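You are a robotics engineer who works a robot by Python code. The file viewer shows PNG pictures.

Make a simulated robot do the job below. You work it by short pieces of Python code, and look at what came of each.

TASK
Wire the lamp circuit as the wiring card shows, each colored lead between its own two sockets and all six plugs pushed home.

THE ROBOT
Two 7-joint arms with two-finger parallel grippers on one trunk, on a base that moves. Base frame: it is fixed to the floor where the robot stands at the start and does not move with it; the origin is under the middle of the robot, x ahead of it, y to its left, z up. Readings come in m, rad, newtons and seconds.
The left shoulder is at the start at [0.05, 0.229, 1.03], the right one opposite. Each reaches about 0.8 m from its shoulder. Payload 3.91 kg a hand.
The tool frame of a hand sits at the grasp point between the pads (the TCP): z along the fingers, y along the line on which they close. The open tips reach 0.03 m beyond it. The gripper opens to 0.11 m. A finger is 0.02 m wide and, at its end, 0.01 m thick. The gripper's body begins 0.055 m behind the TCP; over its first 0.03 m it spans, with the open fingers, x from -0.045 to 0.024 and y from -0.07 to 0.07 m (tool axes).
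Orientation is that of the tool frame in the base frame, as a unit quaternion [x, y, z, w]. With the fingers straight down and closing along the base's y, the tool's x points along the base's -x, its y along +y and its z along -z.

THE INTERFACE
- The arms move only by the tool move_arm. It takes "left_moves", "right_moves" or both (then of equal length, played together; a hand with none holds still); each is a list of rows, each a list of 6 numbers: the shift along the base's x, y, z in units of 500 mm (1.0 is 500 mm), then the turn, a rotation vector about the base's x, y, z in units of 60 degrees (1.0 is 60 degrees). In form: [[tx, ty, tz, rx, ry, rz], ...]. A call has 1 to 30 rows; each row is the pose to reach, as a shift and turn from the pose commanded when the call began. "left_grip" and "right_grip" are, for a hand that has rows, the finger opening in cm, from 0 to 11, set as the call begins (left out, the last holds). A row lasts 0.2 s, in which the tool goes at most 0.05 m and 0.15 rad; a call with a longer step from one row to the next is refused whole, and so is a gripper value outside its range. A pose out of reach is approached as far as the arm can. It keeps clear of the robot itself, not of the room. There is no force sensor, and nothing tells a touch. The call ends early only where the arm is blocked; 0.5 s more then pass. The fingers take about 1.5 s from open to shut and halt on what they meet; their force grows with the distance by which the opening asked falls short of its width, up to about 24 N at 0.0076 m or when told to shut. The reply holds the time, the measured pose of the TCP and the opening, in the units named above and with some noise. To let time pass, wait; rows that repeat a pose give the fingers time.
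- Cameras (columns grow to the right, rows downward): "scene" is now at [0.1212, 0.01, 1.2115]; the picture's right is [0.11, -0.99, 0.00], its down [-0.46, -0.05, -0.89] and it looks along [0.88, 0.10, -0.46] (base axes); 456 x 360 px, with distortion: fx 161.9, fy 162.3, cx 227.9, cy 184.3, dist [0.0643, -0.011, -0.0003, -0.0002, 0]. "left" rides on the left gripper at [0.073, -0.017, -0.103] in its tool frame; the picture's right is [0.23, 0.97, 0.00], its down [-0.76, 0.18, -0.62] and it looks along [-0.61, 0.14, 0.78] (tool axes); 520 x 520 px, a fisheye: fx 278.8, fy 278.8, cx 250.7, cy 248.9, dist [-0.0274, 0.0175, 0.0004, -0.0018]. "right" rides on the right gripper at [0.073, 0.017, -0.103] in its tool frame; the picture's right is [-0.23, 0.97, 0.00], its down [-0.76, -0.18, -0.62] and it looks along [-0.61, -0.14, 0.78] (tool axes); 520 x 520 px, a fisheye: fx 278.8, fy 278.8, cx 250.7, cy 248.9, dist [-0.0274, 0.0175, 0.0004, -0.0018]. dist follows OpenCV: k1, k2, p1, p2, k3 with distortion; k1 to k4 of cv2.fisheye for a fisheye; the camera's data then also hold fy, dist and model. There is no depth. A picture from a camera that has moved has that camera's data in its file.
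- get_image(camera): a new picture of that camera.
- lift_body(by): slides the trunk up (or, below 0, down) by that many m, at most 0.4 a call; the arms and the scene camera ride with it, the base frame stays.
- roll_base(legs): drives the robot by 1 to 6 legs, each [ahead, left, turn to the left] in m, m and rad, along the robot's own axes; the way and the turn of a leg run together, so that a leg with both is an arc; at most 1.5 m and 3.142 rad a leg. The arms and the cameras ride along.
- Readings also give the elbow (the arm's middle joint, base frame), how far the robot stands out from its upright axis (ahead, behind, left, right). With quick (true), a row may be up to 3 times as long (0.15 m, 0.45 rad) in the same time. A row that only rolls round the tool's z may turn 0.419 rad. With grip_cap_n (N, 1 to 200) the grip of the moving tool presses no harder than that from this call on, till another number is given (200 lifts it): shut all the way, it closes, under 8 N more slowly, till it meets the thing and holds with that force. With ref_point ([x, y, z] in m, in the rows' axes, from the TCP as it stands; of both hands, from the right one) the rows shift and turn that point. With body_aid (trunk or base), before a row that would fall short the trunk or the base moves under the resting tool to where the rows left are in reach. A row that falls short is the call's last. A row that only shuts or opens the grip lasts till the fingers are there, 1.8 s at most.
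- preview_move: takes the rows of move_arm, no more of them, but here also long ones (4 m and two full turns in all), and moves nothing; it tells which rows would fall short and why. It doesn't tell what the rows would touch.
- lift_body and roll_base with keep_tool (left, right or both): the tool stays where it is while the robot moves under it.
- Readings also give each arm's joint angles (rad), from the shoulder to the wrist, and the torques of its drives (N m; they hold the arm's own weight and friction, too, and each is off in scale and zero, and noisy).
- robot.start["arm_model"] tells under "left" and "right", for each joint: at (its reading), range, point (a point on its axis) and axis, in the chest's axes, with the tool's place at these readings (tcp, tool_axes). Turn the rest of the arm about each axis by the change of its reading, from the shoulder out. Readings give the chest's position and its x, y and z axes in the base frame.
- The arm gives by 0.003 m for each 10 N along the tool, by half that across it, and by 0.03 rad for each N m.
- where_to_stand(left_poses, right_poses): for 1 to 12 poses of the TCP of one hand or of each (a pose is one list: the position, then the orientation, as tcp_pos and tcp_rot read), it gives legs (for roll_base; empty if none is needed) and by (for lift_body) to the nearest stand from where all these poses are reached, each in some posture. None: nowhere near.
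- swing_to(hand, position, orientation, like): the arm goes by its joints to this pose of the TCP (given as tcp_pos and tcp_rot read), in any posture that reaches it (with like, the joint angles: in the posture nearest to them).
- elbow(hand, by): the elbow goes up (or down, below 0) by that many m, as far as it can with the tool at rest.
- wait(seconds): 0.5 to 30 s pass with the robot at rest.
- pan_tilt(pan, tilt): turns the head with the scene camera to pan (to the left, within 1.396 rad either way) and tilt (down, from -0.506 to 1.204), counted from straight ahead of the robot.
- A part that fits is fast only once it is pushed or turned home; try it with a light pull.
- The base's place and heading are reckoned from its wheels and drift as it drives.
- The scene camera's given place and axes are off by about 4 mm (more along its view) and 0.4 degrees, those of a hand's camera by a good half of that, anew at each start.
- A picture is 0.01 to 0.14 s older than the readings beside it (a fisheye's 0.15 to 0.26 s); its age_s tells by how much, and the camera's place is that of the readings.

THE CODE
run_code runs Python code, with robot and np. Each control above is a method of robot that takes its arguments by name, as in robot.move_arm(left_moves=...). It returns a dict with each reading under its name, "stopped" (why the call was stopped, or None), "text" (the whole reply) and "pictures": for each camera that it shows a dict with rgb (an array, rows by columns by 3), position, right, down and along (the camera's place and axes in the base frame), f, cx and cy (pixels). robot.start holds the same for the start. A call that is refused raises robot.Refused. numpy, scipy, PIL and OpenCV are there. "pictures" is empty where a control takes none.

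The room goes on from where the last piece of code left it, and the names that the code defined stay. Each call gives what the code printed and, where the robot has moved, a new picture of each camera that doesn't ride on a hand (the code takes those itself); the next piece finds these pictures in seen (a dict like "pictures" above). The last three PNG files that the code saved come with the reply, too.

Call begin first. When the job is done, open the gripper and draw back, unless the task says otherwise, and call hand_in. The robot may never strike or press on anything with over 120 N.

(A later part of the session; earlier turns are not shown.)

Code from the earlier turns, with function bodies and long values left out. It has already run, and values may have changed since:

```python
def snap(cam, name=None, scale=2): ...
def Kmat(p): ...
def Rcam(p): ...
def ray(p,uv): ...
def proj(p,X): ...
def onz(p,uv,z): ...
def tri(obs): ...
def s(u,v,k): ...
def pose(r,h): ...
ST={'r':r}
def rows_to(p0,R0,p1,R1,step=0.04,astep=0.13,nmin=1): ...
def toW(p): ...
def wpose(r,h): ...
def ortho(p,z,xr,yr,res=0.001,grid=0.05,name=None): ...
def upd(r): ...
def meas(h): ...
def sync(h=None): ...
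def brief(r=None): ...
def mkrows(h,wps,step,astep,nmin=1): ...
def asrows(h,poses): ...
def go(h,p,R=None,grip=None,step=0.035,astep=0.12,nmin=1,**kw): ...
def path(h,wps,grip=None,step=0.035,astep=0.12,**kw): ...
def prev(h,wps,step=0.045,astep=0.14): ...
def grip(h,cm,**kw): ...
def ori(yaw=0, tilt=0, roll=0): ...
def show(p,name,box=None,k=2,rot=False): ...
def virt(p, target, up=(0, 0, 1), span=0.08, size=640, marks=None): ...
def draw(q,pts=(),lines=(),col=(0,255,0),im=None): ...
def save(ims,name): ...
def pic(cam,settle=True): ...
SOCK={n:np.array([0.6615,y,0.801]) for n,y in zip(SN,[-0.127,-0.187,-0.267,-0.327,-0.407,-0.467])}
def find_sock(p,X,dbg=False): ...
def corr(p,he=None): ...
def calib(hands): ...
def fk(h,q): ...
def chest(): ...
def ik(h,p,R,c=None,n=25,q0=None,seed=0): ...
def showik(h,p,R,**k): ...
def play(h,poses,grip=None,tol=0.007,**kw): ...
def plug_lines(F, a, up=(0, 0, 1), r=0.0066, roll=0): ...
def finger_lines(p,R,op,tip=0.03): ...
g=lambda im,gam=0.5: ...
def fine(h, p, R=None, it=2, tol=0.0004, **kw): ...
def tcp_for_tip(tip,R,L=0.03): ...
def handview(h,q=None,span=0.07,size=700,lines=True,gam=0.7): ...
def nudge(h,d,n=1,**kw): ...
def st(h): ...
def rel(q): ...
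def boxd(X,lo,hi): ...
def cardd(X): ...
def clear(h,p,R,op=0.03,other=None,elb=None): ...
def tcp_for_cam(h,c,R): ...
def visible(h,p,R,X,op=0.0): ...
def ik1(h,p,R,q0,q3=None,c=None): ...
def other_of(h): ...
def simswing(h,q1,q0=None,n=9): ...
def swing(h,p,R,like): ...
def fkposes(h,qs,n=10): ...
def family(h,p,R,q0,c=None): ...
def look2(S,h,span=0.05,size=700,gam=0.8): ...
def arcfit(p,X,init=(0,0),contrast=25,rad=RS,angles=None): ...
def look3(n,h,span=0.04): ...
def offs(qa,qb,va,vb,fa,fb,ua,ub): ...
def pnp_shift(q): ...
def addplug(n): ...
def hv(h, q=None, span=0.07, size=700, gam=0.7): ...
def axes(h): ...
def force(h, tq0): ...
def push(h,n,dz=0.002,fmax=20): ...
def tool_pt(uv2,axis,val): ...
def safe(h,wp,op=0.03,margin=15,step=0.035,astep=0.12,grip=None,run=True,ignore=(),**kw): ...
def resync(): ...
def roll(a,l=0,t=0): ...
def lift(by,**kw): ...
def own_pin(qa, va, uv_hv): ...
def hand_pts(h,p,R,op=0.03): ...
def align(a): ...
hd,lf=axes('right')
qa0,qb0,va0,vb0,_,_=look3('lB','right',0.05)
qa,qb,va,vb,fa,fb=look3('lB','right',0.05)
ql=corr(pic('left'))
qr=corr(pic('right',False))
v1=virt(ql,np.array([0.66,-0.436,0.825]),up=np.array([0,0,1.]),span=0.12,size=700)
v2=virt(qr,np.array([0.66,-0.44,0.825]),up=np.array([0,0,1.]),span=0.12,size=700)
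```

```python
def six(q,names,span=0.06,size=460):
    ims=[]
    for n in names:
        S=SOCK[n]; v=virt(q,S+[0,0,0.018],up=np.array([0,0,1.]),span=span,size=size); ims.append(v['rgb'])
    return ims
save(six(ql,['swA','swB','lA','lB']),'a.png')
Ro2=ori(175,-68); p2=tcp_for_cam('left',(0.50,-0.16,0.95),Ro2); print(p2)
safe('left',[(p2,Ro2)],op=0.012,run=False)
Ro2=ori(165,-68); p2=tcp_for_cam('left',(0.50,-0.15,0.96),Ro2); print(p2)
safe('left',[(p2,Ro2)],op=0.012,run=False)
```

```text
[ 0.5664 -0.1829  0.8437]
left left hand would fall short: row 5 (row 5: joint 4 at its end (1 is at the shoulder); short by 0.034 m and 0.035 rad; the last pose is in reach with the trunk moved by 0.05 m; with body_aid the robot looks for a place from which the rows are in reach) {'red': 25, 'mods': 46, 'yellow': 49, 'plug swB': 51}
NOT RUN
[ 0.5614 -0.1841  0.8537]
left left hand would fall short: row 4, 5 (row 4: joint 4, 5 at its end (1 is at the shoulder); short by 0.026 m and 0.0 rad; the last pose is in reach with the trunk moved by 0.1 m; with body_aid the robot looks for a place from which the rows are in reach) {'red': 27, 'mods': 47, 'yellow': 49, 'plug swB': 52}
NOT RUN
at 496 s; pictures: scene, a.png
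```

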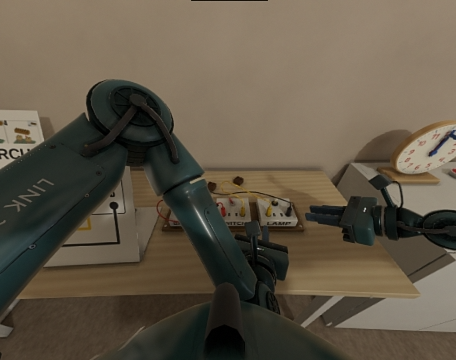

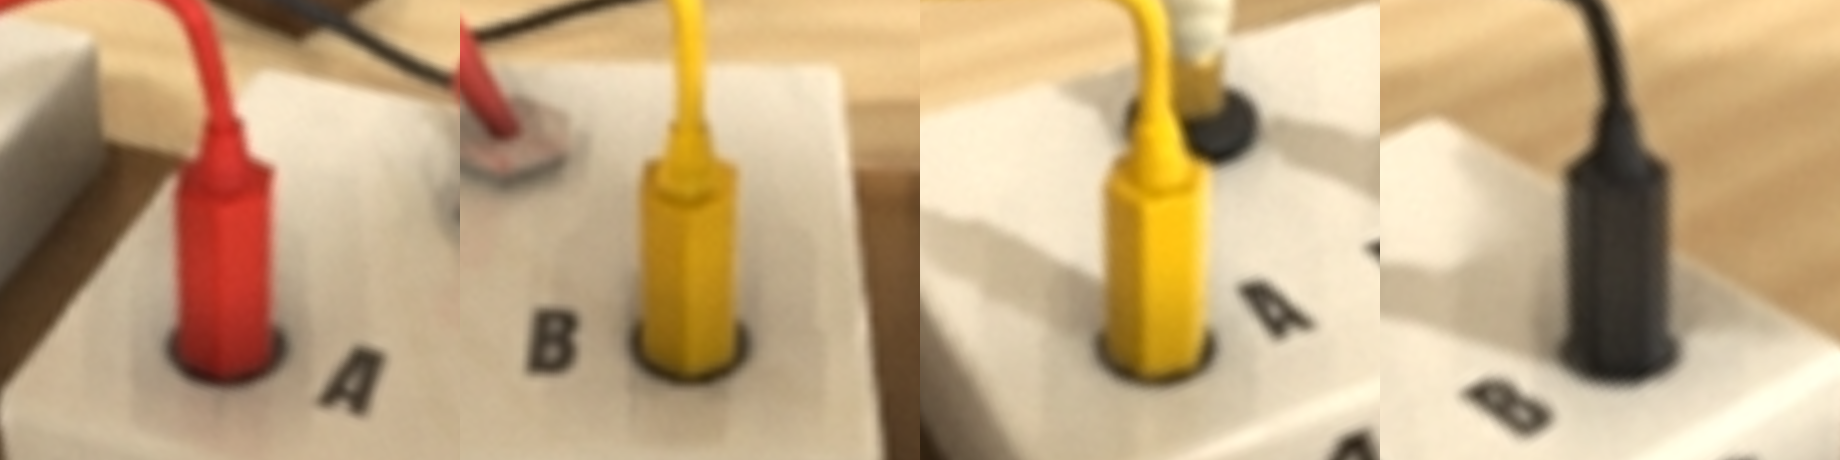

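```python
ims=six(ql,['bat+','bat-'])
Ro2=ori(172,-58); p2=tcp_for_cam('left',(0.50,-0.19,1.02),Ro2); print(p2)
ok=safe('left',[(np.array([0.565,-0.35,0.90]),ori(165,-62)),(p2,Ro2)],op=0.012)
brief()
q2=corr(pic('left'))
save(ims+six(q2,['bat+','bat-']),'a.png')
v=virt(q2,np.array([0.69,-0.27,0.82]),up=np.array([0,0,1.]),span=0.5,size=1000); save([v['rgb']],'b.png')
```

```text
[ 0.5458 -0.2136  0.9035]
left left hand would fall short: row 5, 6 (row 5: joint 4 at its end (1 is at the shoulder); short by 0.021 m and 0.017 rad; the last pose is in reach with the trunk moved by 0.1 m; with body_aid the robot looks for a place from which the rows are in reach) {'red': 40, 'yellow': 50, 'mods': 55, 'plug swB': 56}
NOT RUN
left p [ 0.5685 -0.3642  0.8405] z [ 0.8923 -0.2456 -0.3789] x [ 0.3644 -0.1038  0.9254] op 0.0105 elb [ 0.5467 -0.158   1.1166] q [1.883, -0.293, -2.185, 2.169, -2.615, 1.686, 2.47] err [ 0.  -0.1 -0.2] [ 0.004  0.004 -0.008]
right p [ 0.6128 -0.5223  0.8642] z [ 0.554   0.6698 -0.4944] x [0.3134 0.3824 0.8692] op 0.024 elb [ 0.2789 -0.8252  1.0403] q [0.826, 1.63, -1.161, 2.299, -1.236, 0.286, -0.599] err [-1.7  0.6 -0.5] [ 0.004 -0.006  0.008]
chest [ 0.2171 -0.2842  1.0382] t 496.3 stopped None
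at 497 s; pictures: scene, a.png, b.png
```

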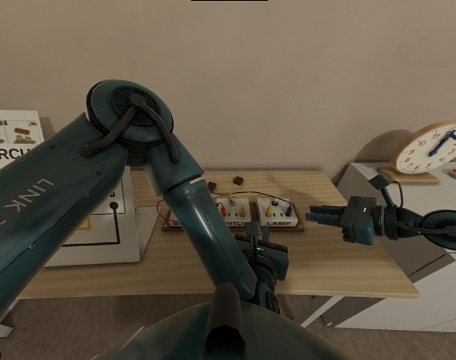

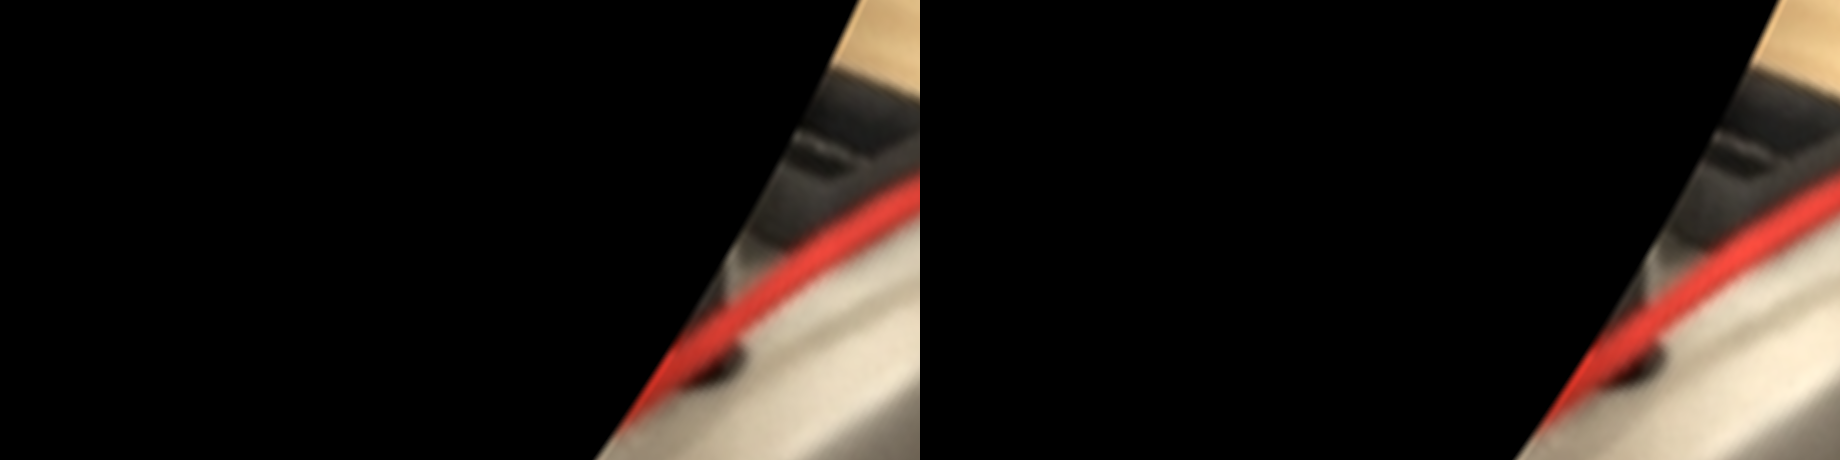

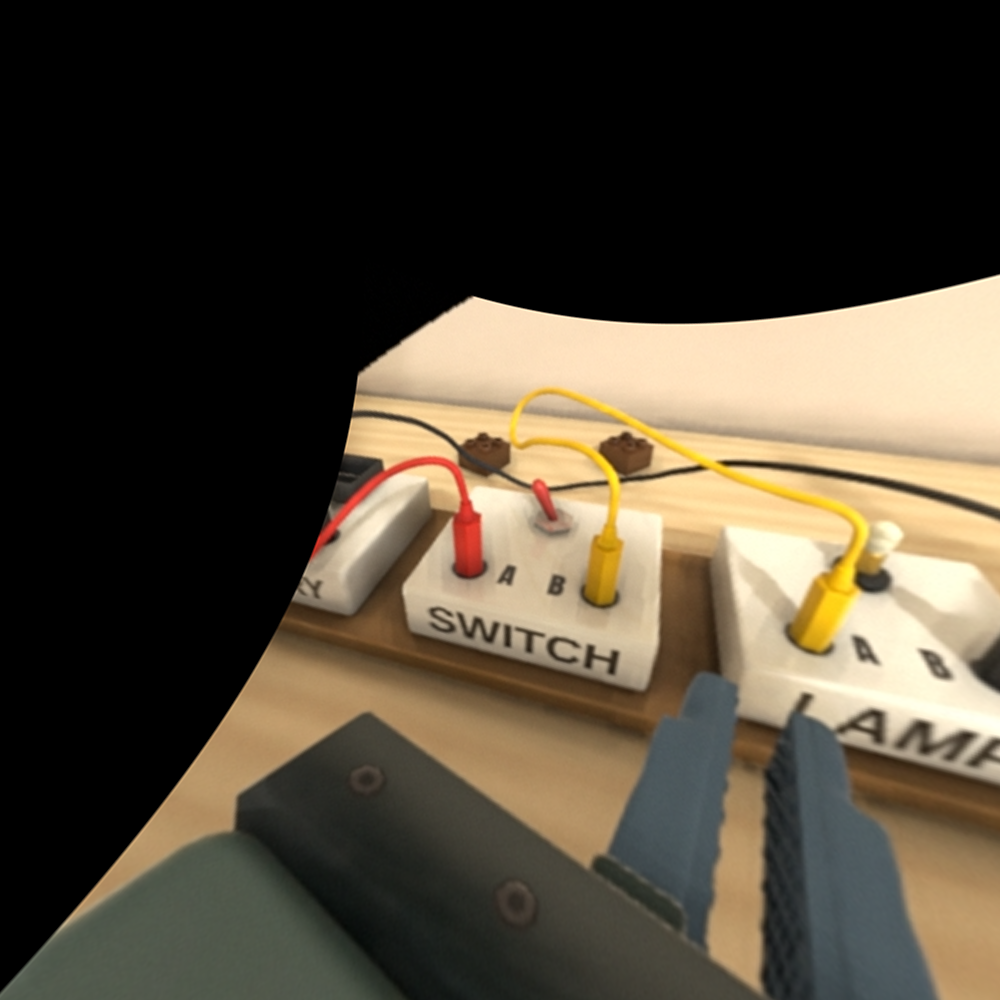

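```python
lift(0.07); roll(-0.10); brief()
for yaw,tilt,c in [(172,-62,(0.50,-0.16,0.98)),(175,-66,(0.49,-0.15,0.97)),(165,-62,(0.50,-0.14,0.98))]:
    Ro2=ori(yaw,tilt); p2=tcp_for_cam('left',c,Ro2); print(p2,visible('left',p2,Ro2,SOCK['bat+']),visible('left',p2,Ro2,SOCK['bat-']))
    safe('left',[(p2,Ro2)],op=0.012,run=False)
```

```text
lift None 1.1094 [-0.329, 0.174]
roll None [0.2039, -0.2319, 0.343]
left p [ 0.4632 -0.3652  0.9085] z [ 0.8923 -0.2456 -0.3789] x [ 0.3644 -0.1038  0.9254] op 0.0105 elb [ 0.4444 -0.1567  1.184 ] q [1.869, -0.29, -2.185, 2.166, -2.623, 1.693, 2.461] err [-0.4  0.4 -0.3] [0. 0. 0.]
right p [ 0.5093 -0.5241  0.9346] z [ 0.5563  0.6663 -0.4965] x [0.3193 0.3802 0.868 ] op 0.024 elb [ 0.1736 -0.8221  1.1159] q [0.885, 1.625, -1.222, 2.299, -1.262, 0.288, -0.572] err [ 0.  -0.3 -0.7] [0. 0. 0.]
chest [ 0.1135 -0.2844  1.1094] t 500.6 stopped None
[ 0.5538 -0.1847  0.8672] (array([162., 153.]), np.float64(0.239)) (array([233., 157.]), np.float64(0.239))
left left hand would fall short: row 5 (row 5: joint 3, 5 at its end (1 is at the shoulder); short by 0.04 m and 0.017 rad; another posture of the arm reaches the last pose; with body_aid the robot looks for a place from which the rows are in reach) {'red': 40, 'plug bat-': 65, 'mods': 74, 'plug bat+': 77}
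NOT RUN
[ 0.5527 -0.1725  0.8614] (array([182., 156.]), np.float64(0.238)) (array([252., 164.]), np.float64(0.24))
left left hand would fall short: row 4, 5 (row 4: joint 3, 5 at its end (1 is at the shoulder); short by 0.01 m and 0.0 rad; another posture of the arm reaches the last pose; with body_aid the robot looks for a place from which the rows are in reach) {'red': 41, 'plug bat-': 68, 'mods': 71, 'plug bat+': 72}
NOT RUN
[ 0.5503 -0.1711  0.8672] (array([162., 156.]), np.float64(0.237)) (array([233., 153.]), np.float64(0.242))
left left hand would fall short: row 4, 5 (row 4: joint 3, 5 at its end (1 is at the shoulder); short by 0.043 m and 0.017 rad; another posture of the arm reaches the last pose; with body_aid the robot looks for a place from which the rows are in reach) {'red': 42, 'plug bat-': 69, 'plug bat+': 75, 'mods': 76}
NOT RUN
at 501 s; pictures: scene
```

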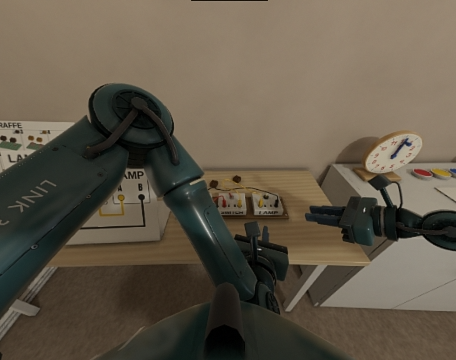

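```python
done=False
for yaw,tilt,c in [(175,-55,(0.50,-0.20,1.0)),(180,-55,(0.50,-0.19,1.0)),(185,-55,(0.50,-0.22,1.0)),(175,-48,(0.50,-0.19,1.02)),(185,-48,(0.50,-0.21,1.03))]:
    Ro2=ori(yaw,tilt); p2=tcp_for_cam('left',c,Ro2); print(p2,visible('left',p2,Ro2,SOCK['bat+']),visible('left',p2,Ro2,SOCK['bat-']))
    if safe('left',[(p2,Ro2)],op=0.012,margin=30): done=True; break
brief()
q2=corr(pic('left'))
save(six(q2,['bat+','bat-','swA']),'a.png')
v=virt(q2,np.array([0.69,-0.24,0.82]),up=np.array([0,0,1.]),span=0.45,size=1000); save([v['rgb']],'b.png')
```

```text
[ 0.5409 -0.2206  0.8811] (array([136., 131.]), np.float64(0.263)) (array([201., 135.]), np.float64(0.253))
left every row is in reach {'red': 54, 'yellow': 82, 'plug bat-': 82, 'plug swA': 87}
left p [ 0.543  -0.2219  0.8787] z [ 0.8168 -0.073  -0.5723] x [ 0.5701 -0.0501  0.82  ] op 0.0105 elb [ 0.4552 -0.0105  1.2059] q [1.934, 0.182, -2.389, 2.255, -2.679, 1.346, 2.4] err [ 2.1 -1.3 -2.4] [-0.001 -0.001 -0.001]
right p [ 0.5092 -0.524   0.9346] z [ 0.5563  0.6663 -0.4965] x [0.3193 0.3802 0.868 ] op 0.024 elb [ 0.1736 -0.8221  1.1159] q [0.883, 1.625, -1.223, 2.299, -1.262, 0.286, -0.574] err [-0.1 -0.2 -0.7] [0. 0. 0.]
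chest [ 0.1143 -0.2844  1.1112] t 502.7 stopped None
at 503 s; pictures: scene, a.png, b.png
```

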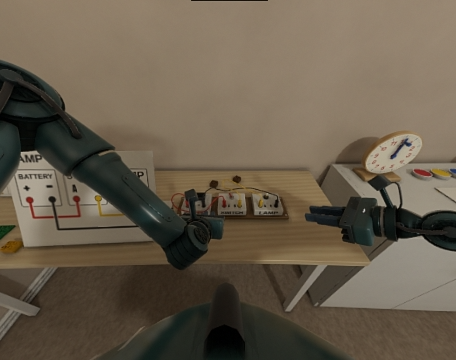

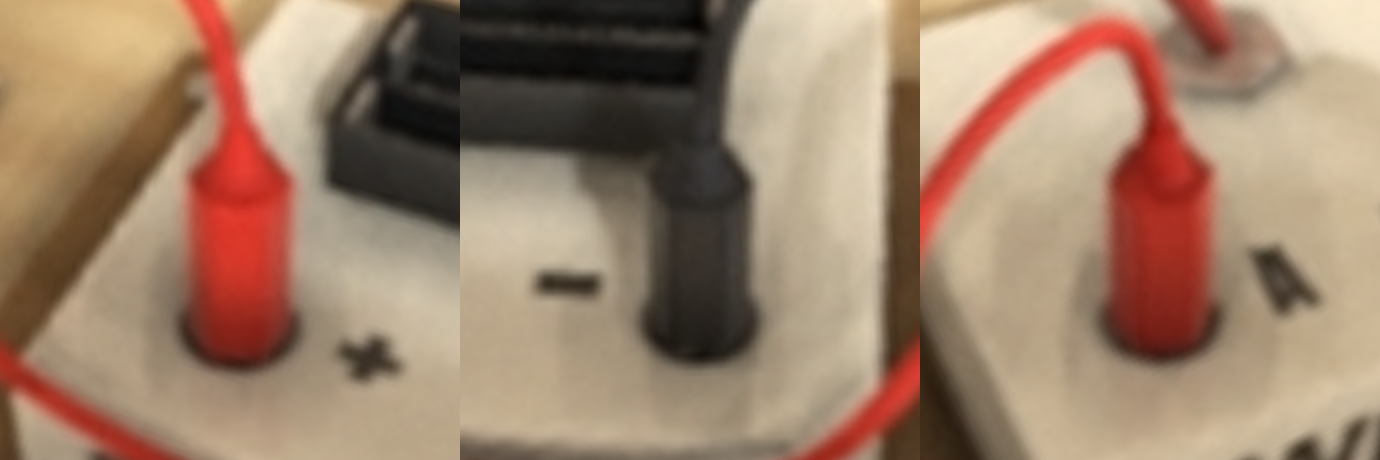

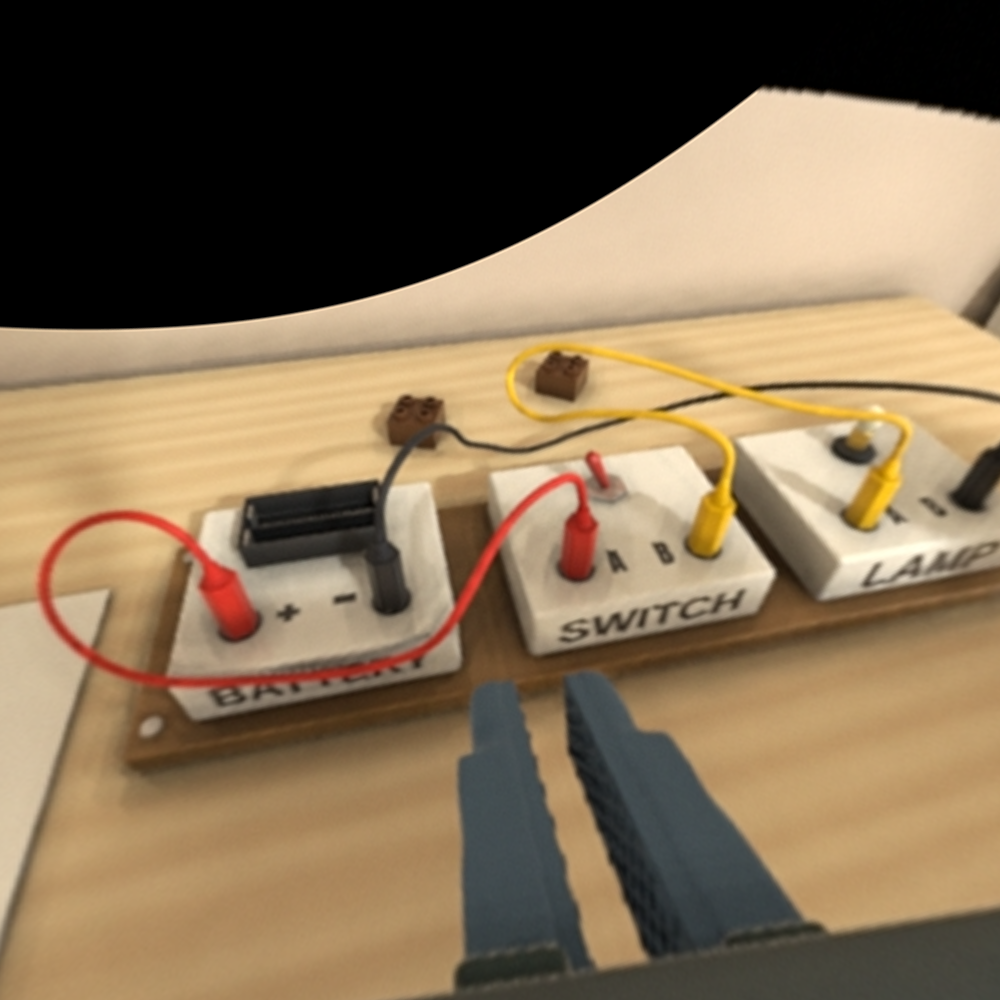

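```python
Rl=ori(160,-50)
safe('left',[(np.array([0.53,-0.20,1.02]),ori(168,-52)),(np.array([0.52,-0.16,1.12]),Rl)],op=0.012,margin=30)
grip('left',8); grip('right',8)
roll(-0.05); brief()
qs=corr(pic('scene')); vs=virt(qs,np.array([0.68,-0.08,0.85]),up=np.array([0,0,1.]),span=1.05,size=1200)
save([vs['rgb'][300:900]],'a.png')
```

```text
left every row is in reach {'red': 55, 'yellow': 84, 'plug bat-': 87, 'plug swA': 92}
roll None [0.1541, -0.2496, 0.342]
left p [ 0.47   -0.1617  1.1181] z [ 0.7191 -0.2659 -0.642 ] x [ 0.6028 -0.2211  0.7667] op 0.0799 elb [0.2348 0.1667 1.2894] q [2.587, 0.853, -2.087, 2.377, -1.759, 0.953, 1.286] err [ 0.7 -0.  -1. ] [0. 0. 0.]
right p [ 0.4587 -0.5237  0.934 ] z [ 0.5563  0.6663 -0.4965] x [0.3193 0.3802 0.868 ] op 0.0798 elb [ 0.1221 -0.8224  1.112 ] q [0.885, 1.623, -1.22, 2.295, -1.264, 0.29, -0.571] err [ 0.6  0.4 -0.8] [0. 0. 0.]
chest [ 0.0619 -0.286   1.11  ] t 510.3 stopped None
at 511 s; pictures: scene, a.png
```

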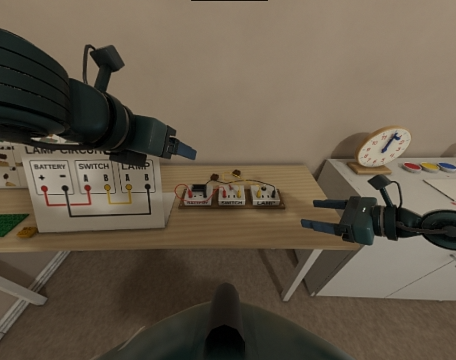

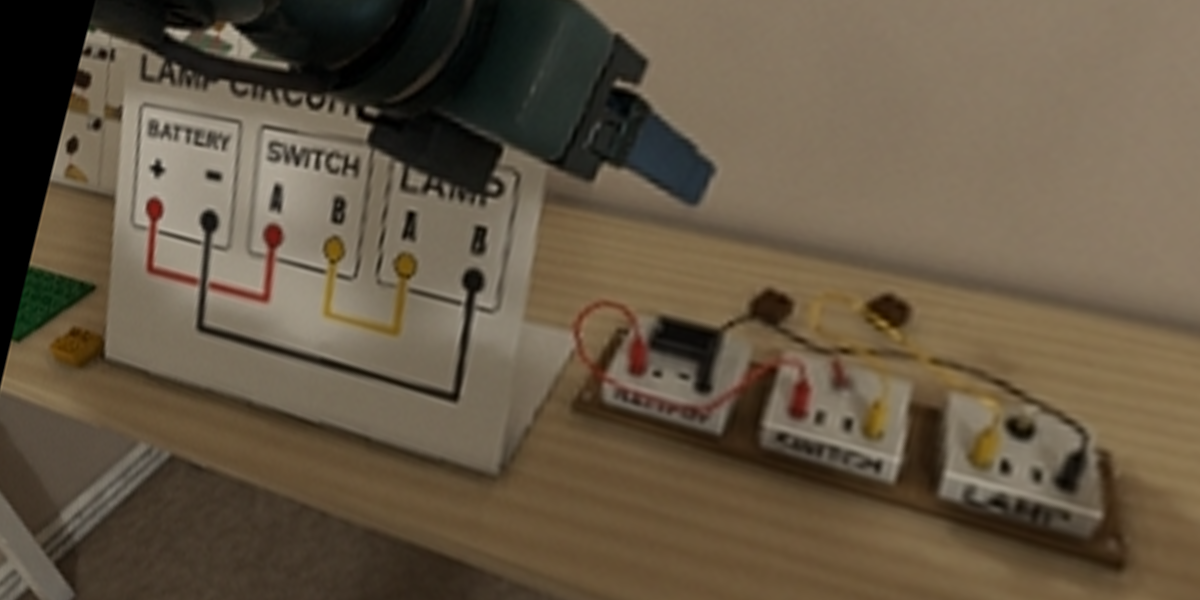

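Request:
hand_in()

```text
Handed in.
```

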